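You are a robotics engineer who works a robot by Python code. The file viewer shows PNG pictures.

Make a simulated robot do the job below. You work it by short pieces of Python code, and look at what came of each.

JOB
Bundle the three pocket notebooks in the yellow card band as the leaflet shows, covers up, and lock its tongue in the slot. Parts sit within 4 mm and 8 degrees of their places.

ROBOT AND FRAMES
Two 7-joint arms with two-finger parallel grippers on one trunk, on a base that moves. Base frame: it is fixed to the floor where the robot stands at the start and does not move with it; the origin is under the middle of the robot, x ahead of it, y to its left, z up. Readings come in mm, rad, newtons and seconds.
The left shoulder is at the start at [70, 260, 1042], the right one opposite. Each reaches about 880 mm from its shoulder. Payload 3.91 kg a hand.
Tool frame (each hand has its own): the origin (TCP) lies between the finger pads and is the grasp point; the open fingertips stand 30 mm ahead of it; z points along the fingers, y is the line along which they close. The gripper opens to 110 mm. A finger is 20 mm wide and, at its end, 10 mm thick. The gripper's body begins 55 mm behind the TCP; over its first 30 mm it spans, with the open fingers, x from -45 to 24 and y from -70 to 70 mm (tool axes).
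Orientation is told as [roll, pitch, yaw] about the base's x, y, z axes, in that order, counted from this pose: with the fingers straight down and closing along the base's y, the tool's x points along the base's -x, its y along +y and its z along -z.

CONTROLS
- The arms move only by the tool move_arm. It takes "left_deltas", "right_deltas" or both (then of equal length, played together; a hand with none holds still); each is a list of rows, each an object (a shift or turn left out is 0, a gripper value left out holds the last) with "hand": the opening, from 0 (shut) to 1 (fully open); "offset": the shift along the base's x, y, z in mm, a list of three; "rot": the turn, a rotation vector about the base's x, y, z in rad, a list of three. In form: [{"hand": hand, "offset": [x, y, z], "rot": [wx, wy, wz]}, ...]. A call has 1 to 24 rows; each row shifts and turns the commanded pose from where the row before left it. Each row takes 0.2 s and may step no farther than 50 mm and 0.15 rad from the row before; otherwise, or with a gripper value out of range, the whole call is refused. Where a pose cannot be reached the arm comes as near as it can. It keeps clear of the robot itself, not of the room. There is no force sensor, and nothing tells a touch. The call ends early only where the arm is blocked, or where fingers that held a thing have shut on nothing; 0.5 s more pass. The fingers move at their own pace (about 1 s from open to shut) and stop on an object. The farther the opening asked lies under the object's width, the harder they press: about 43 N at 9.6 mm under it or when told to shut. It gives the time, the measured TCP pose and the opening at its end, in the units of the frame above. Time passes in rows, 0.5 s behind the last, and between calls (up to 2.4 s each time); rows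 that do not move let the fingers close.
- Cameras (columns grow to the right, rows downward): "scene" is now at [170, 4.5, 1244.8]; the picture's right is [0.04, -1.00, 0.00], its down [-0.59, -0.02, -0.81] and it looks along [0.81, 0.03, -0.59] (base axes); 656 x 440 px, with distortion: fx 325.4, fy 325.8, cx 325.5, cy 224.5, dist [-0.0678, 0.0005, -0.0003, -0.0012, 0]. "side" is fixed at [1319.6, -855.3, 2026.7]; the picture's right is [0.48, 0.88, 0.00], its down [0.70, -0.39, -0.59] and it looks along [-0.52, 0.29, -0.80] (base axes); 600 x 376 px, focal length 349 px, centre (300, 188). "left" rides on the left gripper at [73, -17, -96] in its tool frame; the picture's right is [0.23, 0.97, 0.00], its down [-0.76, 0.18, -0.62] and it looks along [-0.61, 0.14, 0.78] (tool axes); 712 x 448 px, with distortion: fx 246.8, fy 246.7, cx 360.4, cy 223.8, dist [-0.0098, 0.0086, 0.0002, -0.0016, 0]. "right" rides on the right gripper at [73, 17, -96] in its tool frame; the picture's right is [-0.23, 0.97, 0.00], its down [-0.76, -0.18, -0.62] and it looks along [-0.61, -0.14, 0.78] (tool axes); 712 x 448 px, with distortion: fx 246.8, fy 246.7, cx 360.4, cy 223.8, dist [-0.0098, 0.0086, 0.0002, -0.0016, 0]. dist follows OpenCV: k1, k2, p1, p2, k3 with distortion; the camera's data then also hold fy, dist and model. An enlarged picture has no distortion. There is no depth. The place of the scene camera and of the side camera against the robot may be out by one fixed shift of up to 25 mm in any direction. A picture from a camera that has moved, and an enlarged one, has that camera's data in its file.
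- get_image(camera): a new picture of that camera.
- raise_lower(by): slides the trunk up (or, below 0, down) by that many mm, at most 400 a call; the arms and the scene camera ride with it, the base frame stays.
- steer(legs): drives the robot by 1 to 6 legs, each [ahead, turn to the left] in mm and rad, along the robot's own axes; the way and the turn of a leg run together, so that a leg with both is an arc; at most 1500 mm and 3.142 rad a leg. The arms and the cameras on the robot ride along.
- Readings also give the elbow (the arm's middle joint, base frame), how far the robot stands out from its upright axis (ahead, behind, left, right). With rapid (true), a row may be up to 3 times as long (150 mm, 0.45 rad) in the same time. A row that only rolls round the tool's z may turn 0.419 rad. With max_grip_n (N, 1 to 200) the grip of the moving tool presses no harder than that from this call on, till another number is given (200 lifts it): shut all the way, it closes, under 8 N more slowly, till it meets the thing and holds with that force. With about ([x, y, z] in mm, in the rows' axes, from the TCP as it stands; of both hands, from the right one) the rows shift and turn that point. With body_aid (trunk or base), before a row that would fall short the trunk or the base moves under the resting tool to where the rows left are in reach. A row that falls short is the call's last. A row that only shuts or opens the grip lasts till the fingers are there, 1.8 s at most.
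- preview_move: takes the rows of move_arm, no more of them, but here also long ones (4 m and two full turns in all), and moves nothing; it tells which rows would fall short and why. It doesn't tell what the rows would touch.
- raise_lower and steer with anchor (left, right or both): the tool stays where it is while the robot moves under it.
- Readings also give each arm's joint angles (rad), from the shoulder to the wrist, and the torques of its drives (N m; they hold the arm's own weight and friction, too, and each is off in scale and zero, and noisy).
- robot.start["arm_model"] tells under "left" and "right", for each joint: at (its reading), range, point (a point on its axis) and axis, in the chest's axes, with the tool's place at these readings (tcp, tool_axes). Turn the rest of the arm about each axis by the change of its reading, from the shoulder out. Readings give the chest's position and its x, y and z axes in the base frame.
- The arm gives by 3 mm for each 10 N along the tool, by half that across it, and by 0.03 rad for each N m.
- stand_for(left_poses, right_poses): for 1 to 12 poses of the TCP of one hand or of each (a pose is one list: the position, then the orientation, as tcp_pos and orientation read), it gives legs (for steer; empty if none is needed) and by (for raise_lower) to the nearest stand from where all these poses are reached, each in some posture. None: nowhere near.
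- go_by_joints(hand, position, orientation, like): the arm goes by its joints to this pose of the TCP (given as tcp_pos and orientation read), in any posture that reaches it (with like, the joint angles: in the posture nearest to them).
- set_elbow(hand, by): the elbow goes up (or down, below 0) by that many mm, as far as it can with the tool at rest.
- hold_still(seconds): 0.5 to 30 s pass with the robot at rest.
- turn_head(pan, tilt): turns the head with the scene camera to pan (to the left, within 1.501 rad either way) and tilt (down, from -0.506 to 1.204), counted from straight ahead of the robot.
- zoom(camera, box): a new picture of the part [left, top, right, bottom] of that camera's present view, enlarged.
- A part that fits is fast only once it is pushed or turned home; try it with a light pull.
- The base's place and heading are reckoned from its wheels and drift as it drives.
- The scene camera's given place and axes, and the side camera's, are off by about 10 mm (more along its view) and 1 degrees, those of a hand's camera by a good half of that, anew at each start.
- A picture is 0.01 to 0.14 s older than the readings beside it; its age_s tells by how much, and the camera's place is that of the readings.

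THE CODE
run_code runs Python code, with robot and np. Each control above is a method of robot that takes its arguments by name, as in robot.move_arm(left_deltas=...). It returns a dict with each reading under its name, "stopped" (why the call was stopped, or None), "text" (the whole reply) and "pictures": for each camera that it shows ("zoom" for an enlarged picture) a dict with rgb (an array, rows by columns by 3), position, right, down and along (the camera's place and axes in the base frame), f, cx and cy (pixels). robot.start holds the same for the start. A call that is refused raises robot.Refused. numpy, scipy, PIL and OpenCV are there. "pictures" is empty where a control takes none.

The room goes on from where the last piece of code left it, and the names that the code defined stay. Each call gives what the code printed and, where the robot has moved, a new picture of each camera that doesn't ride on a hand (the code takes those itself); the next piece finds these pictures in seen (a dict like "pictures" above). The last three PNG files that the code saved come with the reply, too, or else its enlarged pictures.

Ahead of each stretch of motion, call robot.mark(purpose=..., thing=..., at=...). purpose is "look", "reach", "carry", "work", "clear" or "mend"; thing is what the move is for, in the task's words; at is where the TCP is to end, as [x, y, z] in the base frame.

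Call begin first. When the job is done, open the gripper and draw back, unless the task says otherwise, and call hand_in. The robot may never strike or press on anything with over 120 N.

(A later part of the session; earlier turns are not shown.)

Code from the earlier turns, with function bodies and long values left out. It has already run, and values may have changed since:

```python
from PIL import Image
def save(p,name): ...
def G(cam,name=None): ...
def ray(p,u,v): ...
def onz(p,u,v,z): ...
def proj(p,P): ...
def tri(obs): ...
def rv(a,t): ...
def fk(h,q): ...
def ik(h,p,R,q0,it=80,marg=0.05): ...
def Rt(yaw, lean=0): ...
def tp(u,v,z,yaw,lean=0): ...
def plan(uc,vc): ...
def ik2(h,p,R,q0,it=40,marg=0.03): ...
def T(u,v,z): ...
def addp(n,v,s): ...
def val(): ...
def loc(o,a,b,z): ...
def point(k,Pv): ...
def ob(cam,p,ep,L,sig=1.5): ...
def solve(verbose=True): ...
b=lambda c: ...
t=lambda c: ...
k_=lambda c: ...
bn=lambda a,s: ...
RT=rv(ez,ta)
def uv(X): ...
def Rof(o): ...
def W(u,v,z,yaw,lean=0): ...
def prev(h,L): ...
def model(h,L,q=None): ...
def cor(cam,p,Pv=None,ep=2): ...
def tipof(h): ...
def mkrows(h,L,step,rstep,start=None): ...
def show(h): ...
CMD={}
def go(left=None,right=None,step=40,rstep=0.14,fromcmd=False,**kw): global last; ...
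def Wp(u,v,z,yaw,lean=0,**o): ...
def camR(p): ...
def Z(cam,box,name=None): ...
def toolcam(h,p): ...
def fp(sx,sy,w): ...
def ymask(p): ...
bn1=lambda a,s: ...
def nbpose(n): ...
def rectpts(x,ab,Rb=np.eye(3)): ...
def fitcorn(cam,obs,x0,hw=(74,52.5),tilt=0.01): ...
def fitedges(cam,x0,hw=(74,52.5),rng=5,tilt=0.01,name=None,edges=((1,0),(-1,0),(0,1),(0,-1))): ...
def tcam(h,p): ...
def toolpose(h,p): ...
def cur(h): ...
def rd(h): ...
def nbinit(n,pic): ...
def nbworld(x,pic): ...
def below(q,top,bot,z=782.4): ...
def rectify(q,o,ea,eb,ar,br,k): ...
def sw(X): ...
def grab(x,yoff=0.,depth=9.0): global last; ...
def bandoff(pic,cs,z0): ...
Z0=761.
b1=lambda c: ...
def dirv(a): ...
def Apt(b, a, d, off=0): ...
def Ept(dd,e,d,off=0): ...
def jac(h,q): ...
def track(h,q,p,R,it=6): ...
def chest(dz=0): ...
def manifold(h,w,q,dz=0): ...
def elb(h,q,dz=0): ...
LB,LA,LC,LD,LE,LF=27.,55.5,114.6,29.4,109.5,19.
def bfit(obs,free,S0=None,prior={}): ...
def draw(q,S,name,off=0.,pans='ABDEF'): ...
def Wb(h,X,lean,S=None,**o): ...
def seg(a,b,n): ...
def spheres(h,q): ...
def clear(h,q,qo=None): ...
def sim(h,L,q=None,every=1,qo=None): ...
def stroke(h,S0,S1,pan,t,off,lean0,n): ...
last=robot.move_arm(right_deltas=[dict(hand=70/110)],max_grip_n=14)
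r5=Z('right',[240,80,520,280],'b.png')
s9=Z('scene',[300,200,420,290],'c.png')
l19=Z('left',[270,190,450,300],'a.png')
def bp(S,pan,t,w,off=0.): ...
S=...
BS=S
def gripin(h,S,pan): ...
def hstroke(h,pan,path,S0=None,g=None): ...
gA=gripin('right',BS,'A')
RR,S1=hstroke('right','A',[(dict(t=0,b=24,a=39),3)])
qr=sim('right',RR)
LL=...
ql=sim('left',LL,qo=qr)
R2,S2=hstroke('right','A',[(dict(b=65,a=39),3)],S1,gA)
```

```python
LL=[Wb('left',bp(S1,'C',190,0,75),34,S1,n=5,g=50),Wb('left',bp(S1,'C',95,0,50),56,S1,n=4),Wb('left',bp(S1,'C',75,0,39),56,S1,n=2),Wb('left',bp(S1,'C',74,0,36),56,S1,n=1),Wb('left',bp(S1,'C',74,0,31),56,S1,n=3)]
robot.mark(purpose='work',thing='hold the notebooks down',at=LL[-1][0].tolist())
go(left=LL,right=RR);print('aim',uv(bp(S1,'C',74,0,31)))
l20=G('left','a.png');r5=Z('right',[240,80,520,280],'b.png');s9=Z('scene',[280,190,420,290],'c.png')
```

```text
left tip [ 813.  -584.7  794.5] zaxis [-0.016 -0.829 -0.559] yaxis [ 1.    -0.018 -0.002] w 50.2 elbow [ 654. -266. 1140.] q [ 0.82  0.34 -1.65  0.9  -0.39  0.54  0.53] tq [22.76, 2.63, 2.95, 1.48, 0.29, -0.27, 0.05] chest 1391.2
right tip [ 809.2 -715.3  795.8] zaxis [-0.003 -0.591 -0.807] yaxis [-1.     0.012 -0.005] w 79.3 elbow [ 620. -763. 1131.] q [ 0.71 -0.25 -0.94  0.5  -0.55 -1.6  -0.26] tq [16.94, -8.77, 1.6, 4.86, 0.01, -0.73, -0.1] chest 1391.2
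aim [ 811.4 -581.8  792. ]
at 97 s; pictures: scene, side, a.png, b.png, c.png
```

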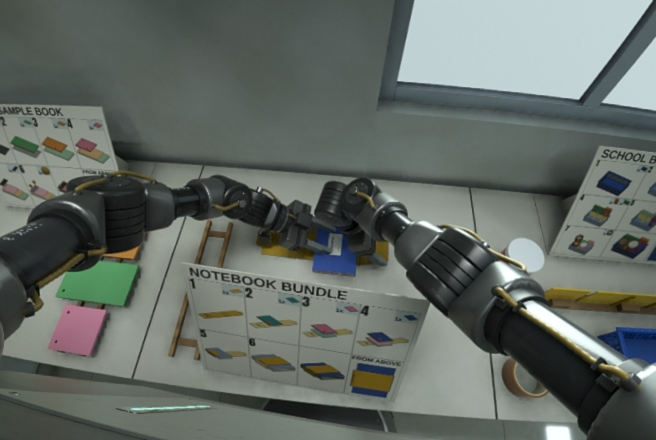

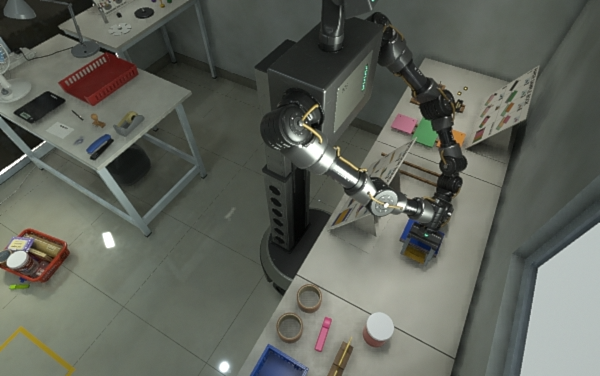

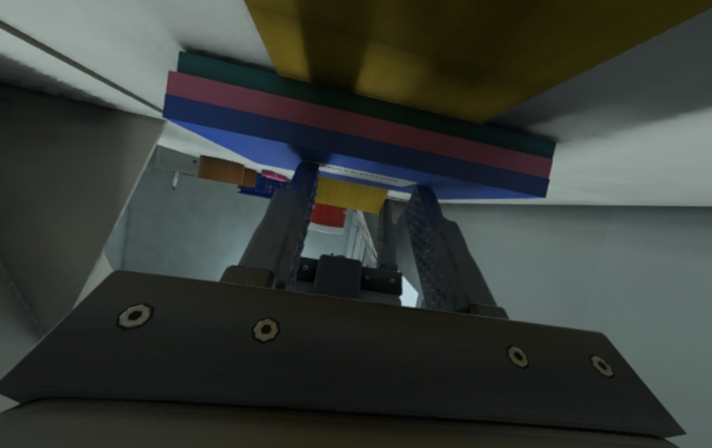

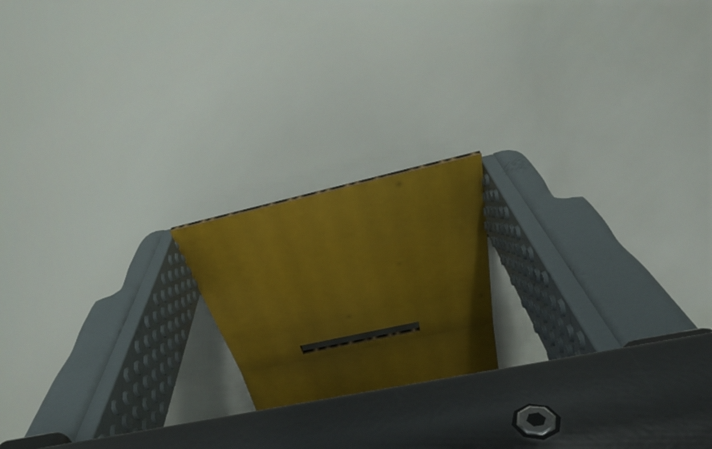

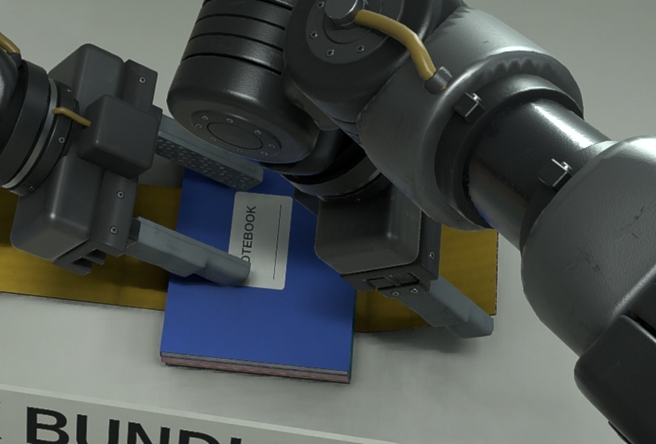

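```python
R2,S2=hstroke('right','A',[(dict(b=64,a=40),5)],S1,gA)
robot.mark(purpose='work',thing='fold the slot flap',at=R2[-1][0].tolist())
go(right=R2,fromcmd=True);show('left')
r5=Z('right',[240,80,520,280],'b.png');s9=Z('scene',[280,190,420,290]);draw(cor('scene',s9),S2,'a.png',.75,'AB')
```

```text
right tip [ 810.2 -713.2  801.7] zaxis [-0.01  -0.613 -0.79 ] yaxis [-1.     0.012  0.003] w 79.3 elbow [ 619. -753. 1130.] q [ 0.71 -0.26 -0.94  0.5  -0.46 -1.64 -0.34] tq [18.83, -10.28, 1.6, 5.14, 0.15, -0.76, -0.07] chest 1391.0
left tip [ 813.9 -583.1  795.5] zaxis [-0.016 -0.83  -0.557] yaxis [ 1.    -0.017 -0.003] w 50.2 elbow [ 654. -263. 1138.] q [ 0.82  0.34 -1.64  0.9  -0.39  0.54  0.53] tq [22.42, 3.48, 2.86, 0.7, 0.17, -0.45, -0.02] chest 1391.0
at 98 s; pictures: scene, side, b.png, a.png
```

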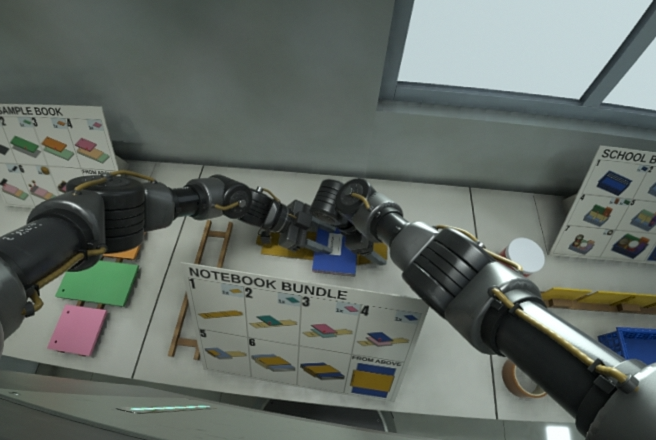

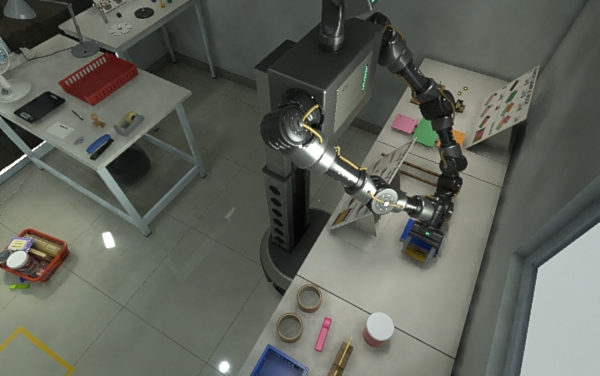

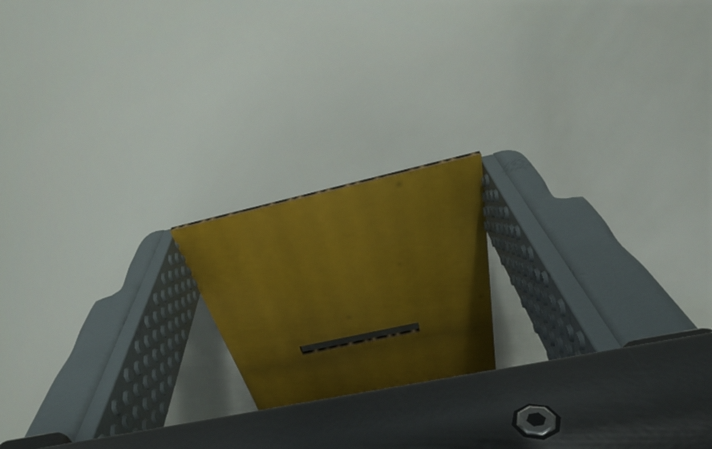

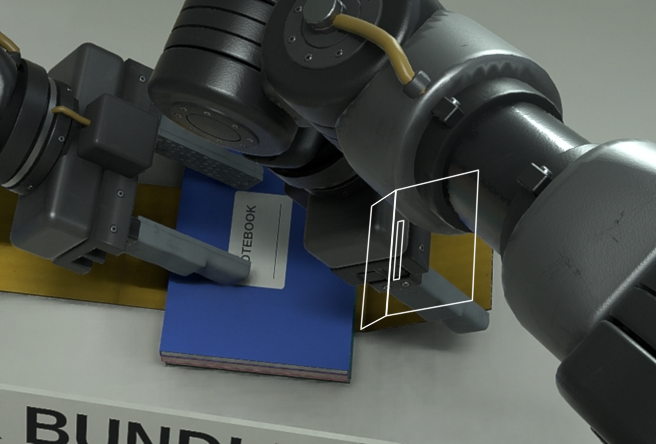

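```python
print(last['text']);print([k for k in last])
```

```text
time_s: 97.9
left_tcp_pos: [985.5, -76.5, 810.3]
left_orientation: [-0.002, -0.978, -1.062]
left_gripper_width: 50.2
left_joint angles: [0.815, 0.34, -1.644, 0.897, -0.393, 0.541, 0.529]
left_joint torques: [22.42, 3.48, 2.86, 0.7, 0.17, -0.45, -0.02]
left_elbow: [698.0, 99.3, 1137.8]
right_tcp_pos: [1048.7, -196.6, 825.5]
right_orientation: [0.005, 0.662, 2.086]
right_gripper_width: 79.3
right_joint angles: [0.71, -0.265, -0.942, 0.497, -0.461, -1.639, -0.335]
right_joint torques: [18.83, -10.28, 1.6, 5.14, 0.15, -0.76, -0.07]
right_elbow: [912.4, -342.6, 1130.4]
right hand out of reach, approached as far as the arm can: row 3 (row 3: the arm would meet the robot's body; short by 3.0 mm and 0.0 rad)
right joints allow a turn about the tool's z of: [0.873, 0.0]
trunk travel left (down, up): [-901.0, 39.0]
robot x, y, heading: [569.8, -370.4, 0.486]
stands out: [562.0, 284.0, 428.0, 330.0]
chest position: [570.2, -374.0, 1391.0]
chest axes: [[0.8826, 0.4701, 0.0004], [-0.4701, 0.8826, -0.0001], [-0.0004, -0.0001, 1.0]]
head pan, tilt: [0.148, 1.082]
['stopped', 'text', 'time_s', 'left_tcp_pos', 'left_orientation', 'left_gripper_width', 'left_joint angles', 'left_joint torques', 'left_elbow', 'right_tcp_pos', 'right_orientation', 'right_gripper_width', 'right_joint angles', 'right_joint torques', 'right_elbow', 'right hand out of reach, approached as far as the arm can', "right joints allow a turn about the tool's z of", 'trunk travel left (down, up)', 'robot x, y, heading', 'stands out', 'chest position', 'chest axes', 'head pan, tilt', 'pictures']
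at 98 s; pictures: none, as the robot has not moved
```

```python
def go(left=None,right=None,step=40,rstep=0.14,fromcmd=False,**kw):
    global last
    R_={h:mkrows(h,L,step,rstep,CMD.get(h) if (fromcmd is True or fromcmd==h) else None) for h,L in (('left',left),('right',right)) if L}
    n=max(len(v) for v in R_.values());ok=True
    for v in R_.values(): v+= [dict(offset=[0,0,0])]*(n-len(v))
    for i in range(0,n,24):
        last=robot.move_arm(**{h+'_deltas':v[i:i+24] for h,v in R_.items()},**kw)
        sh=[l for l in last['text'].split('\n') if 'out of reach' in l]
        if last['stopped'] or sh: print('STOPPED',last['stopped'],sh);ok=False;break
    for h,L in (('left',left),('right',right)):
        if L: CMD[h]=(L[-1][0],L[-1][1]) if ok else None;show(h);print('   aim',uv(L[-1][0]+30*L[-1][1][:,2]))
    return ok
R2,S2=hstroke('right','A',[(dict(b=58,a=35),4)],dict(S1,b=42,a=39.5),gA)
robot.mark(purpose='work',thing='fold the slot flap',at=R2[-1][0].tolist())
go(right=R2)
s9=Z('scene',[280,190,420,290]);draw(cor('scene',s9),S2,'a.png',.75,'AB')
last=robot.move_arm(right_deltas=[dict(hand=96/110)])
r5=Z('right',[240,80,520,280],'b.png');s10=Z('scene',[280,190,420,290],'c.png')
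```

```text
right tip [ 810.2 -708.2  805.8] zaxis [-0.005 -0.575 -0.818] yaxis [-1.     0.006  0.001] w 79.3 elbow [ 614. -773. 1118.] q [ 0.66 -0.22 -0.9   0.64 -0.42 -1.69 -0.4 ] tq [19.55, -10.9, 2.17, 6.1, 0.39, 0.06, 0.15] chest 1391.3
   aim [ 809.9 -707.2  806.1]
at 100 s; pictures: scene, side, a.png, b.png, c.png
```

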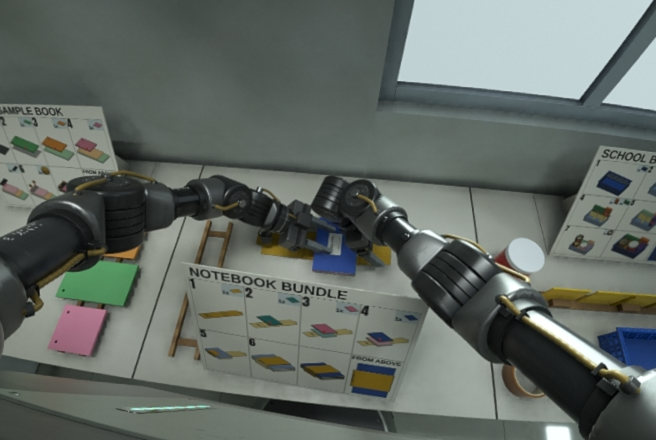

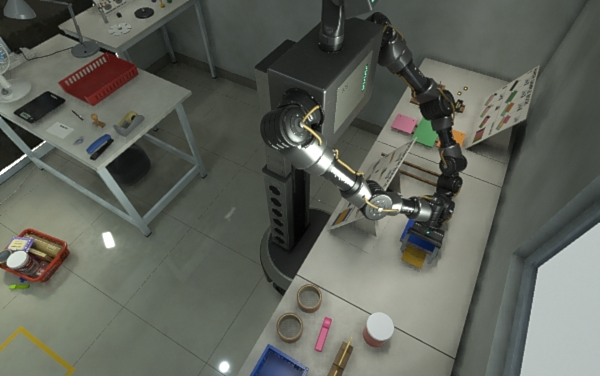

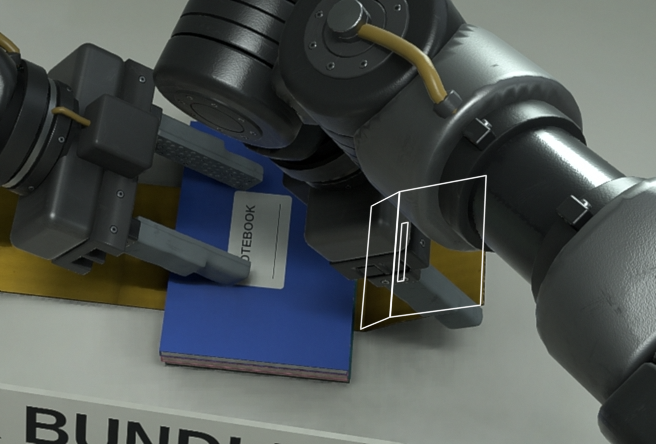

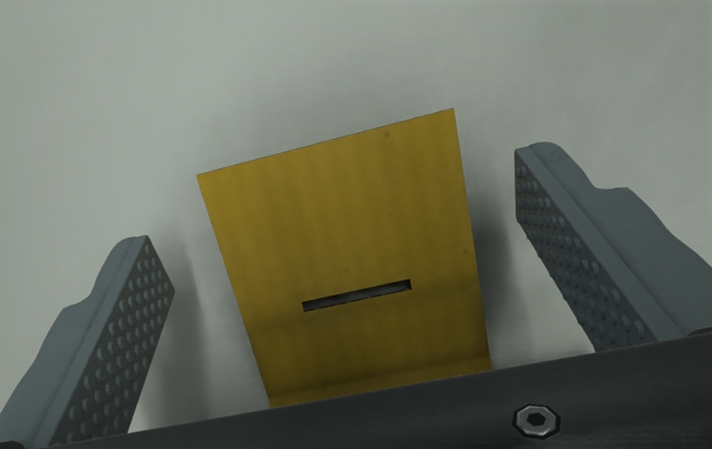

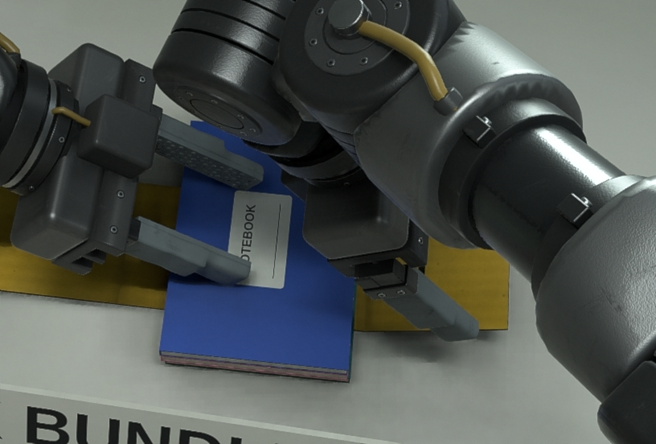

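```python
BS=bfit([(cor('right',r5),[(('A',LA,40,.75),(196,175)),(('A',LA,-40,.75),(454,109)),(('A',7,18.5,.75),(301,302)),(('A',7,-18.5,.75),(410,279)),(('A',3,18.5,.75),(304,312)),(('A',3,-18.5,.75),(412,289))],1.5),
 (cor('right',r5),[(('B',0,40,.75),(267,392)),(('B',0,-40,.75),(490,357))],3),
 (cor('scene',s10),[(('A',LA,-40,.75),(508,329)),(('C',112.6,-74.3,24.8),(160,352)),(('C',7.6,-74.3,24.8),(351,370)),(('C',112.6,73.7,24.8),(191,122))],1.5)],['u','v','yaw','a','b'],dict(S2,a=15,b=15))
print(uv(bp(BS,'A',LA,0)),uv(bp(BS,'A',0,0)))
q=cor('scene',seen['scene']);print('leaflet',uv(onz(q,182,264,1025)))
l20=Z('left',[270,130,450,250]);draw(cor('left',l20),BS,'a.png',0,'AB')
```

```text
{'u': (809.3, 0.2), 'v': (-655.5, 0.2), 'yaw': (0.3, 0.2), 'a': (18.9, 1.6), 'b': (16.4, 2.3)} maxres 2.6
[ 809.7 -733.9  786.6] [ 809.4 -681.4  768.6]
leaflet [ 629.3 -341.3 1025. ]
at 100 s; pictures: a.png
```

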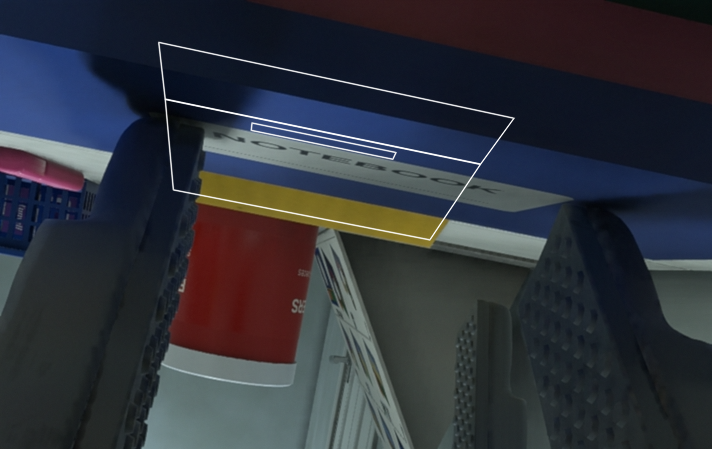

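```python
BS.update(a=20,b=19)
def SZ(s,z,w=0): return bp(dict(BS,t=0),'C',s,w,z)
def push(h,S1,pan,d,lean,upper,**o):
    S=dict(BS,**S1);X=bp(S,pan,d,0,-.75);R=Wb(h,X,lean)[1]
    return Wb(h,X+(9.8 if upper else -9.8)*R[:,0],lean,**o)
RA=[Wb('right',SZ(-84,48),0,n=5,g=50),Wb('right',SZ(-102,32),-30,n=4),Wb('right',SZ(-94,11),-45,n=3),Wb('right',SZ(-76,9.5),-45,n=2)]
RB=[push('right',dict(b=b_,a=a_),'A',d,-45,up,n=n) for b_,a_,d,up,n in [(38,48,45,1,3),(55,75,44,1,2),(75,102,43,1,2),(95,125,43,1,2),(104,140,23,0,2),(104,160,23,0,2),(102,176,23,0,2)]]
sim('right',RA+RB);prev('right',RA+RB)
```

```text
0 e 0 mg 0.31 [ 0.36 -0.09 -0.17  1.22 -0.75 -1.61 -0.67] [ 532. -837. 1051.] {'leaf': 16, 'jar': 159, 'table': 130, 'arm': 157}
1 e 0 mg 0.21 [ 0.42 -0.19  0.63  1.02 -1.07 -1.51 -1.03] [ 546. -822. 1060.] {'leaf': 20, 'jar': 63, 'table': 89, 'arm': 240}
2 e 0 mg 0.32 [ 0.51 -0.08  0.79  0.62 -1.04 -1.34 -1.23] [ 571. -869. 1071.] {'leaf': 46, 'jar': 27, 'table': 29, 'arm': 262}
3 e 0 mg 0.29 [ 0.5  -0.11  0.76  0.64 -1.01 -1.32 -1.23] [ 569. -858. 1070.] {'leaf': 37, 'jar': 38, 'table': 27, 'arm': 245}
4 e 0 mg 0.2 [ 0.5  -0.2   0.86  0.79 -1.2  -1.46 -1.05] [ 567. -827. 1071.] {'leaf': 15, 'jar': 58, 'table': 61, 'arm': 228}
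5 e 0 mg 0.14 [ 0.5  -0.26  0.88  0.86 -1.25 -1.51 -0.99] [ 565. -803. 1075.] {'leaf': 3, 'jar': 81, 'table': 75, 'arm': 206}
6 e 0 mg 0.09 [ 0.48 -0.31  0.81  0.9  -1.21 -1.48 -0.98] [ 559. -785. 1075.] {'leaf': 0, 'jar': 105, 'table': 79, 'arm': 178}
7 e 0 mg 0.08 [ 0.45 -0.32  0.7   0.89 -1.1  -1.41 -1.01] [ 552. -778. 1073.] {'leaf': -9, 'jar': 123, 'table': 74, 'arm': 152}
8 e 0 mg 0.09 [ 0.44 -0.32  0.64  0.87 -1.04 -1.35 -1.04] [ 550. -778. 1072.] {'leaf': -13, 'jar': 131, 'table': 66, 'arm': 140}
9 e 0 mg 0.1 [ 0.44 -0.31  0.61  0.84 -0.99 -1.31 -1.06] [ 550. -781. 1071.] {'leaf': -13, 'jar': 132, 'table': 60, 'arm': 135}
10 e 0 mg 0.11 [ 0.44 -0.29  0.59  0.81 -0.96 -1.29 -1.08] [ 550. -784. 1070.] {'leaf': -10, 'jar': 131, 'table': 54, 'arm': 134}
every row is in reach
at 100 s; pictures: scene, side
```

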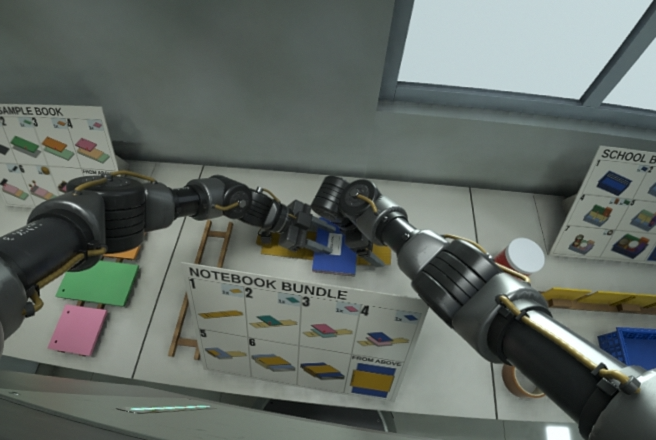

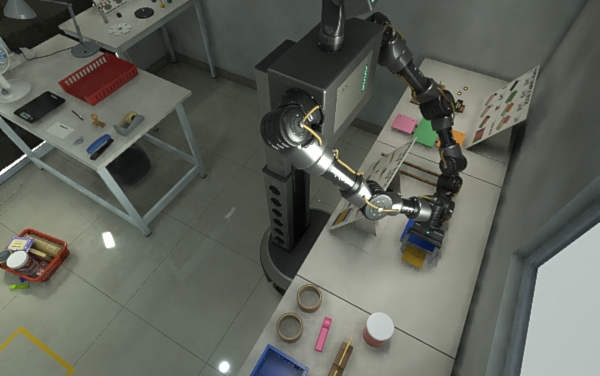

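```python
w1=Wb('right',SZ(-76,47),17,n=3)
q1=sim('right',[Wb('right',SZ(-64,46),26),w1]);Ms=manifold('right',w1,q1)
for m in Ms[::4]:print(m.round(2),elb('right',m),clear('right',m))
qh=min([m for m in Ms if m[4]<0],key=lambda m:abs(elb('right',m)[2]-1225));sim('right',RA+RB,qh)
```

```text
0 e 0 mg 0.29 [ 0.57 -0.12 -0.74  0.91 -0.53 -1.71 -0.42] [ 590. -814. 1089.] {'leaf': 7, 'jar': 247, 'table': 116, 'arm': 82}
1 e 0 mg 0.32 [ 0.48 -0.07 -0.56  1.08 -0.6  -1.69 -0.49] [ 567. -837. 1070.] {'leaf': 7, 'jar': 213, 'table': 124, 'arm': 111}
[ 0.53 -0.39 -0.4   0.71  1.4  -1.2  -2.42] [ 573. -722. 1109.] {'leaf': 9, 'jar': 213, 'table': 124, 'arm': 97}
[ 0.52 -0.32 -0.6   0.75  1.35 -1.38 -2.28] [ 571. -743. 1098.] {'leaf': -3, 'jar': 213, 'table': 124, 'arm': 98}
[ 0.51 -0.24 -0.76  0.83  1.24 -1.53 -2.1 ] [ 569. -766. 1087.] {'leaf': -13, 'jar': 213, 'table': 124, 'arm': 105}
[ 0.5  -0.17 -0.84  0.92  1.07 -1.62 -1.89] [ 566. -790. 1078.] {'leaf': -21, 'jar': 213, 'table': 124, 'arm': 111}
[ 0.48 -0.12 -0.86  1.01  0.86 -1.66 -1.68] [ 562. -809. 1071.] {'leaf': -25, 'jar': 213, 'table': 124, 'arm': 111}
[ 0.47 -0.09 -0.83  1.07  0.63 -1.68 -1.48] [ 557. -822. 1066.] {'leaf': -27, 'jar': 213, 'table': 124, 'arm': 111}
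[ 0.46 -0.06 -0.79  1.12  0.39 -1.69 -1.28] [ 554. -832. 1063.] {'leaf': -23, 'jar': 213, 'table': 124, 'arm': 111}
[ 0.45 -0.05 -0.73  1.14  0.14 -1.7  -1.08] [ 553. -837. 1062.] {'leaf': -16, 'jar': 213, 'table': 124, 'arm': 111}
[ 0.45 -0.05 -0.67  1.14 -0.11 -1.7  -0.89] [ 554. -839. 1062.] {'leaf': -9, 'jar': 213, 'table': 124, 'arm': 111}
[ 0.46 -0.06 -0.61  1.12 -0.35 -1.69 -0.7 ] [ 558. -839. 1065.] {'leaf': -2, 'jar': 213, 'table': 124, 'arm': 111}
[ 0.48 -0.06 -0.56  1.08 -0.59 -1.69 -0.5 ] [ 566. -837. 1070.] {'leaf': 6, 'jar': 213, 'table': 124, 'arm': 111}
[ 0.52 -0.07 -0.53  1.02 -0.83 -1.67 -0.29] [ 578. -835. 1078.] {'leaf': 18, 'jar': 213, 'table': 124, 'arm': 111}
[ 0.57 -0.08 -0.53  0.94 -1.04 -1.63 -0.08] [ 594. -833. 1089.] {'leaf': 19, 'jar': 213, 'table': 124, 'arm': 111}
[ 0.64 -0.08 -0.59  0.84 -1.22 -1.55  0.12] [ 613. -832. 1105.] {'leaf': 26, 'jar': 213, 'table': 124, 'arm': 111}
[ 0.72 -0.07 -0.74  0.76 -1.34 -1.41  0.31] [ 633. -832. 1123.] {'leaf': 41, 'jar': 213, 'table': 124, 'arm': 111}
[ 0.79 -0.07 -0.92  0.71 -1.39 -1.22  0.46] [ 650. -830. 1141.] {'leaf': 57, 'jar': 213, 'table': 124, 'arm': 111}
[ 0.86 -0.07 -1.13  0.69 -1.41 -1.03  0.58] [ 663. -828. 1157.] {'leaf': 73, 'jar': 213, 'table': 124, 'arm': 111}
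[ 0.93 -0.07 -1.35  0.7  -1.41 -0.83  0.69] [ 674. -824. 1172.] {'leaf': 88, 'jar': 213, 'table': 124, 'arm': 111}
[ 0.99 -0.08 -1.56  0.72 -1.38 -0.63  0.79] [ 683. -820. 1187.] {'leaf': 103, 'jar': 213, 'table': 124, 'arm': 111}
[ 1.06 -0.1  -1.78  0.76 -1.33 -0.44  0.9 ] [ 692. -814. 1202.] {'leaf': 118, 'jar': 213, 'table': 124, 'arm': 111}
[ 1.12 -0.13 -1.99  0.81 -1.26 -0.26  1.01] [ 699. -807. 1218.] {'leaf': 130, 'jar': 213, 'table': 124, 'arm': 111}
[ 1.18 -0.16 -2.2   0.87 -1.17 -0.09  1.13] [ 706. -797. 1235.] {'leaf': 130, 'jar': 213, 'table': 124, 'arm': 111}
[ 1.24 -0.21 -2.4   0.93 -1.06  0.05  1.27] [ 710. -785. 1252.] {'leaf': 130, 'jar': 213, 'table': 124, 'arm': 111}
0 e 0 mg 0.47 [ 1.18  0.14 -1.99  1.16 -0.99 -0.18  1.01] [ 712. -908. 1235.] {'leaf': 133, 'jar': 159, 'table': 130, 'arm': 157}
1 e 0 mg 0.68 [ 1.04  0.43 -1.89  1.16 -0.56  0.18  0.67] [  665. -1014.  1204.] {'leaf': 167, 'jar': 63, 'table': 89, 'arm': 240}
2 e 0 mg 0.72 [ 0.91  0.4  -1.84  0.9  -0.4   0.53  0.55] [  643. -1002.  1165.] {'leaf': 183, 'jar': 44, 'table': 29, 'arm': 262}
3 e 0 mg 0.73 [ 0.91  0.38 -1.84  0.9  -0.4   0.5   0.56] [ 645. -992. 1162.] {'leaf': 171, 'jar': 58, 'table': 27, 'arm': 245}
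4 e 0 mg 0.76 [ 0.96  0.42 -1.81  1.07 -0.44  0.4   0.61] [  651. -1009.  1179.] {'leaf': 167, 'jar': 90, 'table': 61, 'arm': 228}
5 e 0 mg 0.78 [ 0.97  0.41 -1.79  1.14 -0.45  0.33  0.65] [  656. -1005.  1184.] {'leaf': 156, 'jar': 115, 'table': 75, 'arm': 206}
6 e 0 mg 0.77 [ 0.97  0.37 -1.78  1.14 -0.46  0.29  0.68] [ 661. -989. 1181.] {'leaf': 146, 'jar': 143, 'table': 79, 'arm': 178}
7 e 0 mg 0.71 [ 0.96  0.31 -1.78  1.1  -0.45  0.28  0.69] [ 664. -968. 1175.] {'leaf': 136, 'jar': 163, 'table': 74, 'arm': 152}
8 e 0 mg 0.67 [ 0.95  0.27 -1.78  1.06 -0.44  0.28  0.69] [ 664. -954. 1169.] {'leaf': 129, 'jar': 169, 'table': 66, 'arm': 140}
9 e 0 mg 0.65 [ 0.94  0.25 -1.79  1.02 -0.44  0.3   0.68] [ 663. -947. 1165.] {'leaf': 125, 'jar': 170, 'table': 60, 'arm': 135}
10 e 0 mg 0.64 [ 0.93  0.24 -1.79  0.99 -0.43  0.31  0.67] [ 662. -942. 1162.] {'leaf': 121, 'jar': 168, 'table': 54, 'arm': 134}
at 100 s; pictures: none, as the robot has not moved
```

```python
robot.mark(purpose='reach',thing='underside of the slot flap',at=RA[-1][0].tolist())
last=robot.set_elbow(hand='right',by=18);show('right')
sim('right',[Wb('right',SZ(-64,46),26),w1])
go(right=[w1])
last=robot.set_elbow(hand='right',by=float(1225-last['right_elbow'][2]));print(last['stopped']);show('right')
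sim('right',RA+RB,every=2)
```

```text
right tip [ 810.1 -706.4  806.2] zaxis [-0.005 -0.569 -0.822] yaxis [-1.    0.01 -0.  ] w 95.9 elbow [ 620. -767. 1128.] q [ 0.71 -0.24 -0.88  0.56 -0.61 -1.64 -0.22] tq [18.13, -8.97, 2.26, 4.94, 0.07, -0.56, 0.15] chest 1391.3
0 e 0 mg 0.27 [ 0.61 -0.13 -0.71  0.83 -0.79 -1.68 -0.19] [ 603. -809. 1100.] {'leaf': 9, 'jar': 247, 'table': 116, 'arm': 82}
1 e 0 mg 0.32 [ 0.53 -0.08 -0.52  0.99 -0.9  -1.66 -0.22] [ 583. -834. 1081.] {'leaf': 18, 'jar': 213, 'table': 124, 'arm': 111}
right tip [ 808.2 -732.7  807.5] zaxis [ 0.003 -0.288 -0.958] yaxis [-1.     0.001 -0.003] w 95.9 elbow [ 582. -837. 1078.] q [ 0.52 -0.07 -0.52  1.01 -0.89 -1.66 -0.23] tq [17.04, -5.94, 1.13, 5.89, 0.12, -0.29, 0.16] chest 1389.4
   aim [ 809.7 -731.5  808. ]
None
right tip [ 808.9 -731.3  808.2] zaxis [ 0.002 -0.29  -0.957] yaxis [-1.     0.001 -0.002] w 95.9 elbow [ 700. -804. 1224.] q [ 1.14 -0.13 -2.06  0.84 -1.23 -0.2   1.06] tq [19.7, -2.96, 4.75, -1.06, -0.63, -0.34, 0.15] chest 1390.4
0 e 0 mg 0.46 [ 1.17  0.15 -1.96  1.16 -1.01 -0.2   1.  ] [ 711. -910. 1232.] {'leaf': 133, 'jar': 159, 'table': 130, 'arm': 158}
2 e 0 mg 0.75 [ 0.91  0.41 -1.82  0.9  -0.43  0.52  0.53] [  642. -1002.  1164.] {'leaf': 183, 'jar': 44, 'table': 29, 'arm': 263}
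4 e 0 mg 0.79 [ 0.95  0.43 -1.78  1.08 -0.46  0.39  0.59] [  649. -1010.  1177.] {'leaf': 167, 'jar': 90, 'table': 61, 'arm': 229}
6 e 0 mg 0.77 [ 0.96  0.37 -1.75  1.15 -0.48  0.28  0.66] [ 660. -989. 1179.] {'leaf': 147, 'jar': 143, 'table': 79, 'arm': 179}
8 e 0 mg 0.68 [ 0.94  0.28 -1.76  1.06 -0.47  0.27  0.67] [ 663. -955. 1167.] {'leaf': 129, 'jar': 169, 'table': 66, 'arm': 141}
10 e 0 mg 0.65 [ 0.92  0.25 -1.77  0.99 -0.45  0.3   0.65] [ 661. -942. 1160.] {'leaf': 121, 'jar': 168, 'table': 54, 'arm': 135}
at 105 s; pictures: scene, side
```

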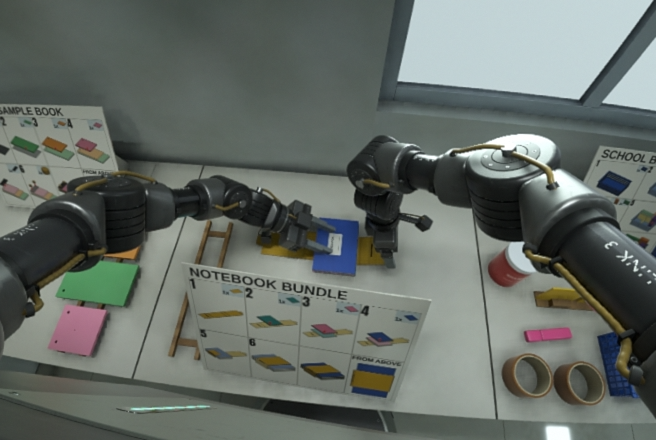

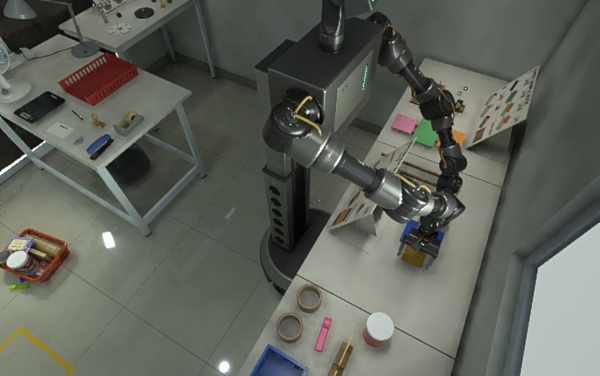

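```python
RA=[Wb('right',SZ(-88,46),0,n=3,g=50),Wb('right',SZ(-102,32),-30,n=4),Wb('right',SZ(-94,12),-45,n=3),Wb('right',SZ(-78,10.5),-45,n=2)]
go(right=RA)
r5=G('right','a.png');s9=Z('scene',[280,190,420,290]);draw(cor('scene',s9),BS,'b.png',.75,'AB')
```

```text
right tip [ 809.8 -733.7  771.7] zaxis [-0.003  0.704 -0.71 ] yaxis [-1.    -0.009 -0.005] w 57.2 elbow [ 644. -994. 1164.] q [ 0.91  0.38 -1.81  0.9  -0.43  0.49  0.53] tq [18.19, 1.45, 4.88, 0.69, 0.62, 0.39, 0.14] chest 1391.1
   aim [ 809.7 -733.5  771.5]
at 108 s; pictures: scene, side, a.png, b.png
```

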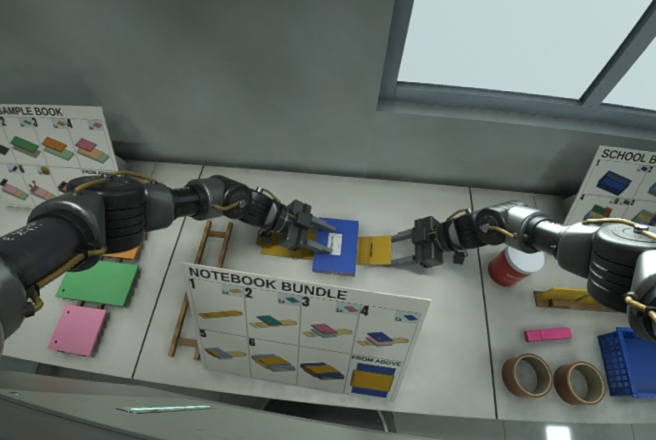

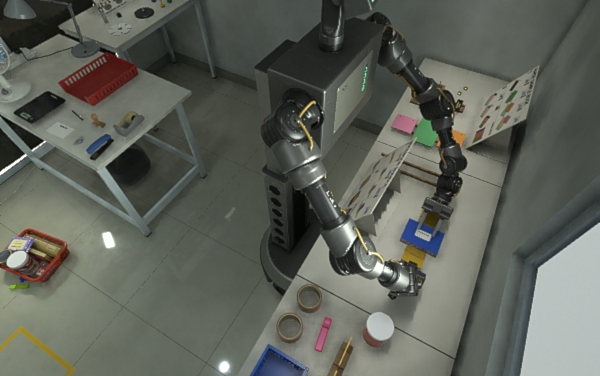

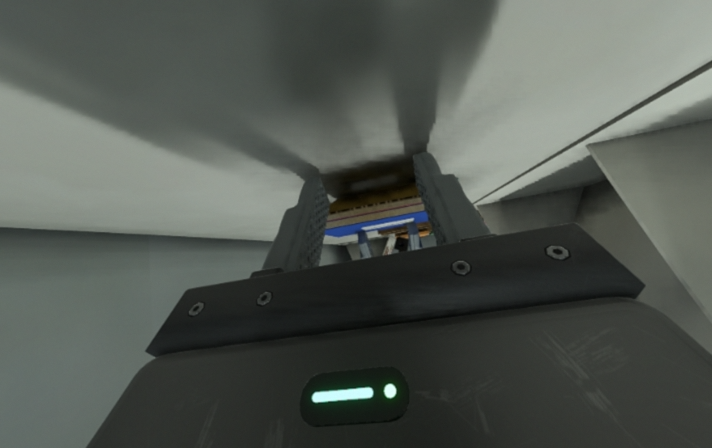

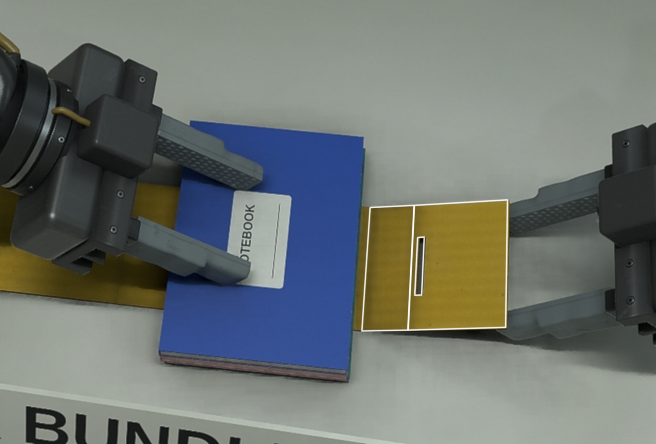

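```python
robot.mark(purpose='work',thing='fold the slot flap',at=RB[-1][0].tolist())
go(right=RB);show('left')
r5=Z('right',[260,60,480,270],'a.png');s9=Z('scene',[300,205,400,285]);draw(cor('scene',s9),dict(BS,b=102,a=176),'b.png',-.75,'AB');save(s9,'c.png')
```

```text
right tip [ 809.  -619.8  796.7] zaxis [-0.006  0.713 -0.701] yaxis [-1.    -0.008 -0.   ] w 50.8 elbow [ 662. -940. 1159.] q [ 0.92  0.24 -1.77  0.98 -0.45  0.32  0.65] tq [17.09, -1.2, 4.66, 1.87, 0.23, 0.14, 0.14] chest 1389.6
   aim [ 809.1 -620.1  796.7]
left tip [ 813.9 -582.9  795.3] zaxis [-0.014 -0.83  -0.558] yaxis [ 1.    -0.017  0.   ] w 50.2 elbow [ 652. -263. 1137.] q [ 0.82  0.34 -1.64  0.9  -0.39  0.54  0.53] tq [22.79, 3.65, 2.96, 1.14, 0.03, -0.4, 0.06] chest 1389.6
at 111 s; pictures: scene, side, a.png, b.png, c.png
```

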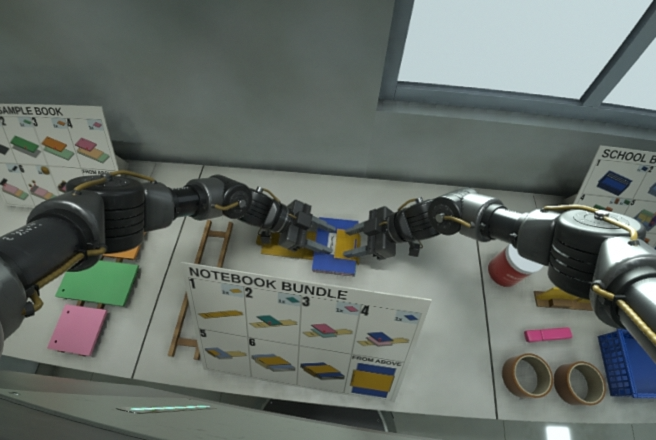

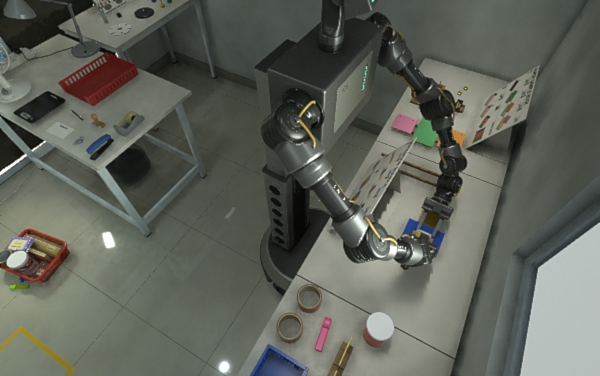

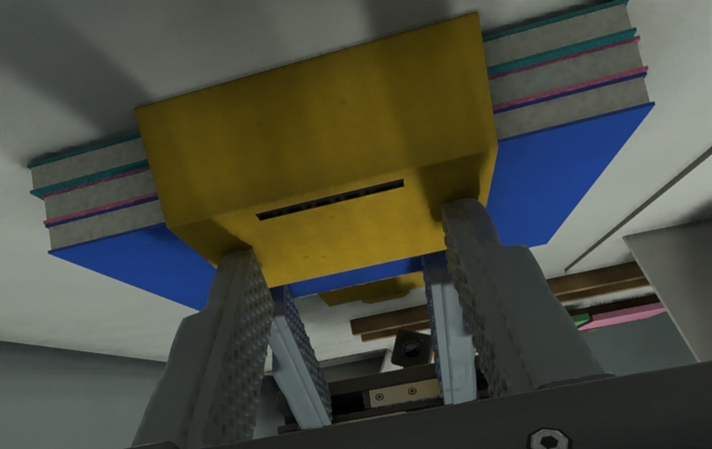

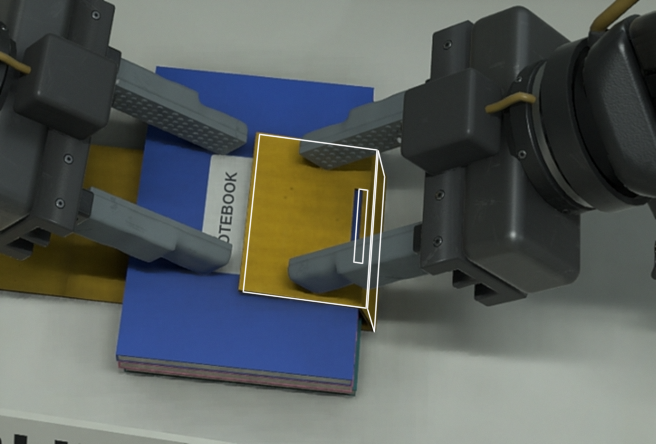

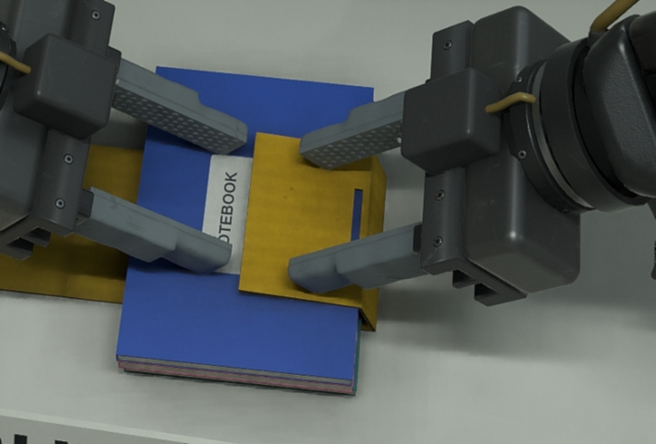

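```python
RC=[push('right',dict(b=b_,a=a_),'A',d,-45,0,n=n) for b_,a_,d,n in [(90,177,21,2),(70,175,21,2),(50,167,20,2),(36,158,19,2)]]
robot.mark(purpose='work',thing='crease the slot flap',at=RC[-1][0].tolist())
go(right=RC,fromcmd=True)
r5=Z('right',[260,60,480,270],'a.png');s9=Z('scene',[300,205,400,285]);draw(cor('scene',s9),dict(BS,b=36,a=158),'b.png',-.75,'AB');save(s9,'c.png')
```

```text
right tip [ 809.3 -654.9  791.3] zaxis [-0.007  0.711 -0.703] yaxis [-1.    -0.008  0.001] w 50.8 elbow [ 657. -964. 1164.] q [ 0.92  0.3  -1.77  0.98 -0.45  0.36  0.62] tq [17.2, 0.44, 5.19, 1.09, 0.53, 0.16, 0.2] chest 1389.6
   aim [ 809.3 -653.1  791.6]
at 113 s; pictures: scene, side, a.png, b.png, c.png
```

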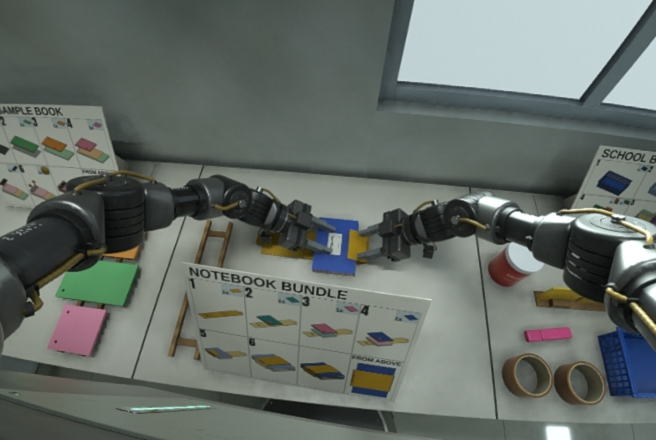

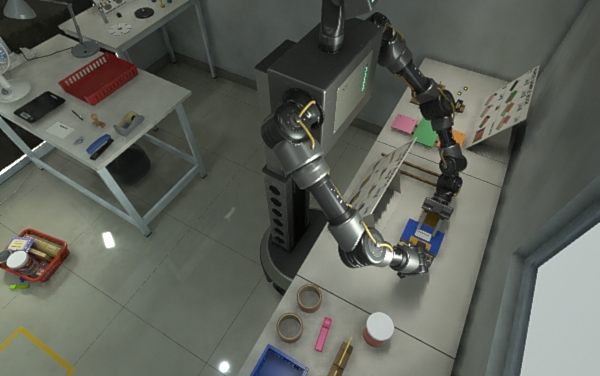

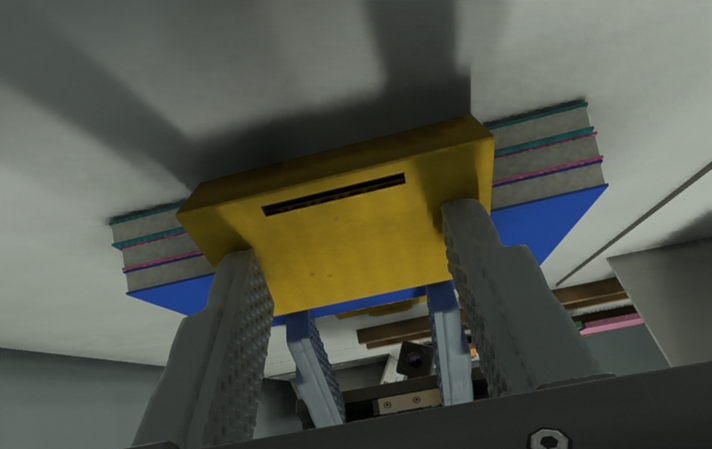

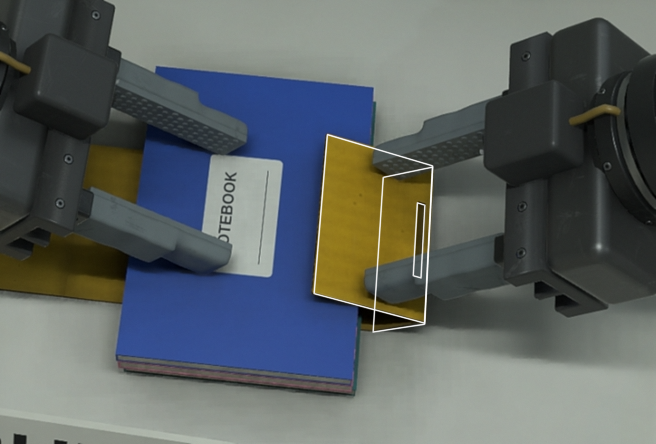

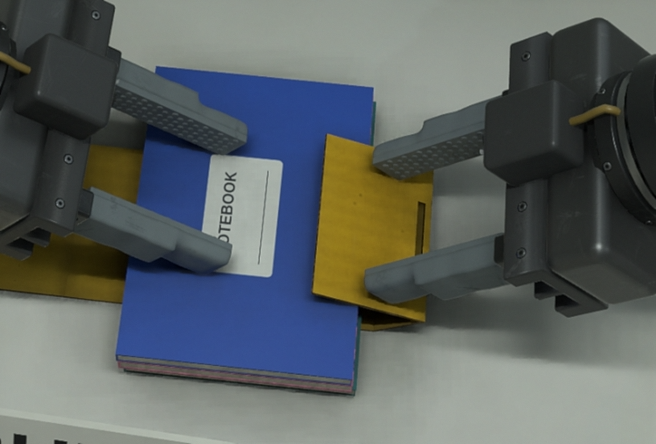

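```python
RD=[push('right',dict(b=b_,a=a_),'A',d,-45,0,n=n) for b_,a_,d,n in [(52,168,20,1),(70,176,21,1),(90,179,22,2),(104,177,22,1)]]
robot.mark(purpose='work',thing='hold the notebooks down',at=Wb('right',SZ(35,31),-45)[0].tolist())
go(right=RD+[Wb('right',SZ(35,38),-45,n=4,g=100),Wb('right',SZ(35,34),-45,n=1),Wb('right',SZ(35,29.7),-45,n=2)],fromcmd=True,max_grip_n=30)
r5=Z('right',[230,40,510,270],'a.png');s9=Z('scene',[300,205,400,285],'b.png');l20=Z('left',[270,130,450,280],'c.png')
```

```text
right tip [ 810.1 -619.4  793.2] zaxis [-0.005  0.713 -0.701] yaxis [-1.    -0.007  0.   ] w 99.4 elbow [ 660. -940. 1157.] q [ 0.91  0.23 -1.76  0.95 -0.46  0.32  0.63] tq [17.38, -0.28, 4.67, 0.19, 0.44, 0.02, 0.18] chest 1389.7
   aim [ 809.1 -620.5  790.7]
at 116 s; pictures: scene, side, a.png, b.png, c.png
```

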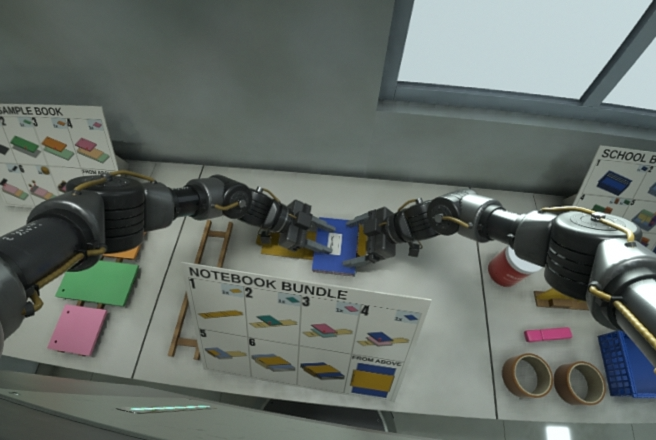

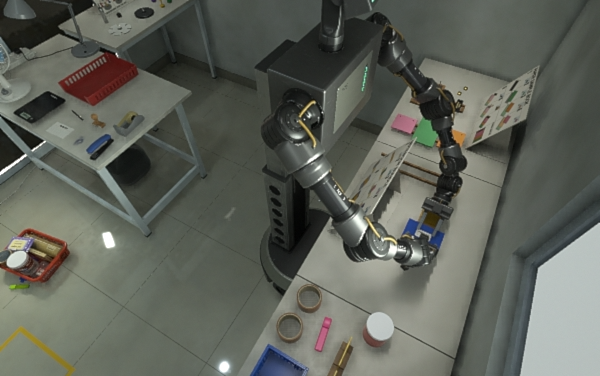

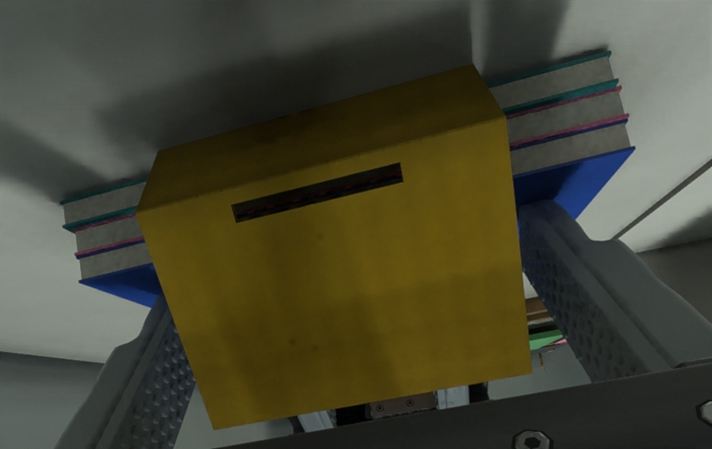

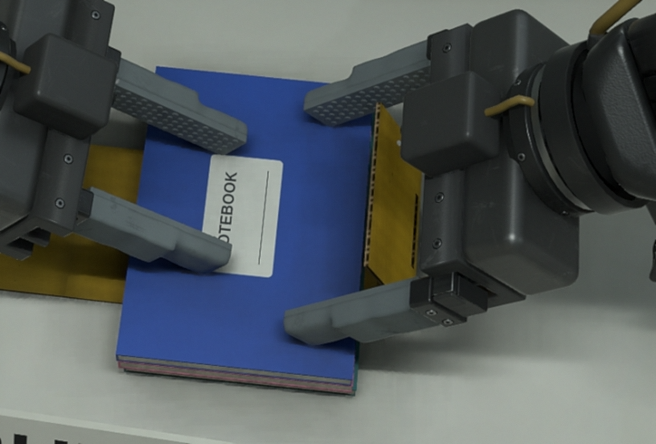

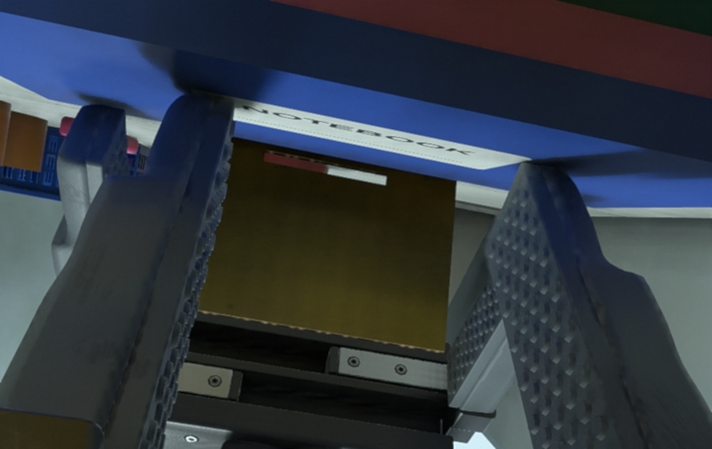

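```python
BS=bfit([(cor('right',r5),[(('A',LA,40,-.75),(214,429)),(('A',LA,-40,-.75),(531,373)),(('A',7,18.5,-.75),(235,223)),(('A',7,-18.5,-.75),(403,181)),(('A',3,18.5,-.75),(231,205)),(('A',3,-18.5,-.75),(401,162)),(('A',0,40,-.75),(136,210)),(('A',0,-40,-.75),(506,116)),(('C',7.6,73.7,24.8),(79,282)),(('C',7.6,-74.3,24.8),(635,149))],2),
 (cor('scene',s9),[(('A',LA,40,0),(379,104)),(('A',LA,-40,0),(365,266)),(('C',112.6,-74.3,24.8),(116,355)),(('C',7.6,-74.3,24.8),(354,379)),(('C',112.6,73.7,24.8),(157,67))],2)],['u','v','yaw','a','b'],dict(BS,a=125,b=55))
print(uv(bp(BS,'A',LA,0))-[0,BS['v'],Z0])
```

```text
{'u': (810.5, 0.1), 'v': (-653.6, 0.3), 'yaw': (0.3, 0.2), 'a': (115.7, 0.5), 'b': (54.3, 0.5)} maxres 2.5
[810.5     8.305  71.9  ]
at 116 s; pictures: none, as the robot has not moved
```

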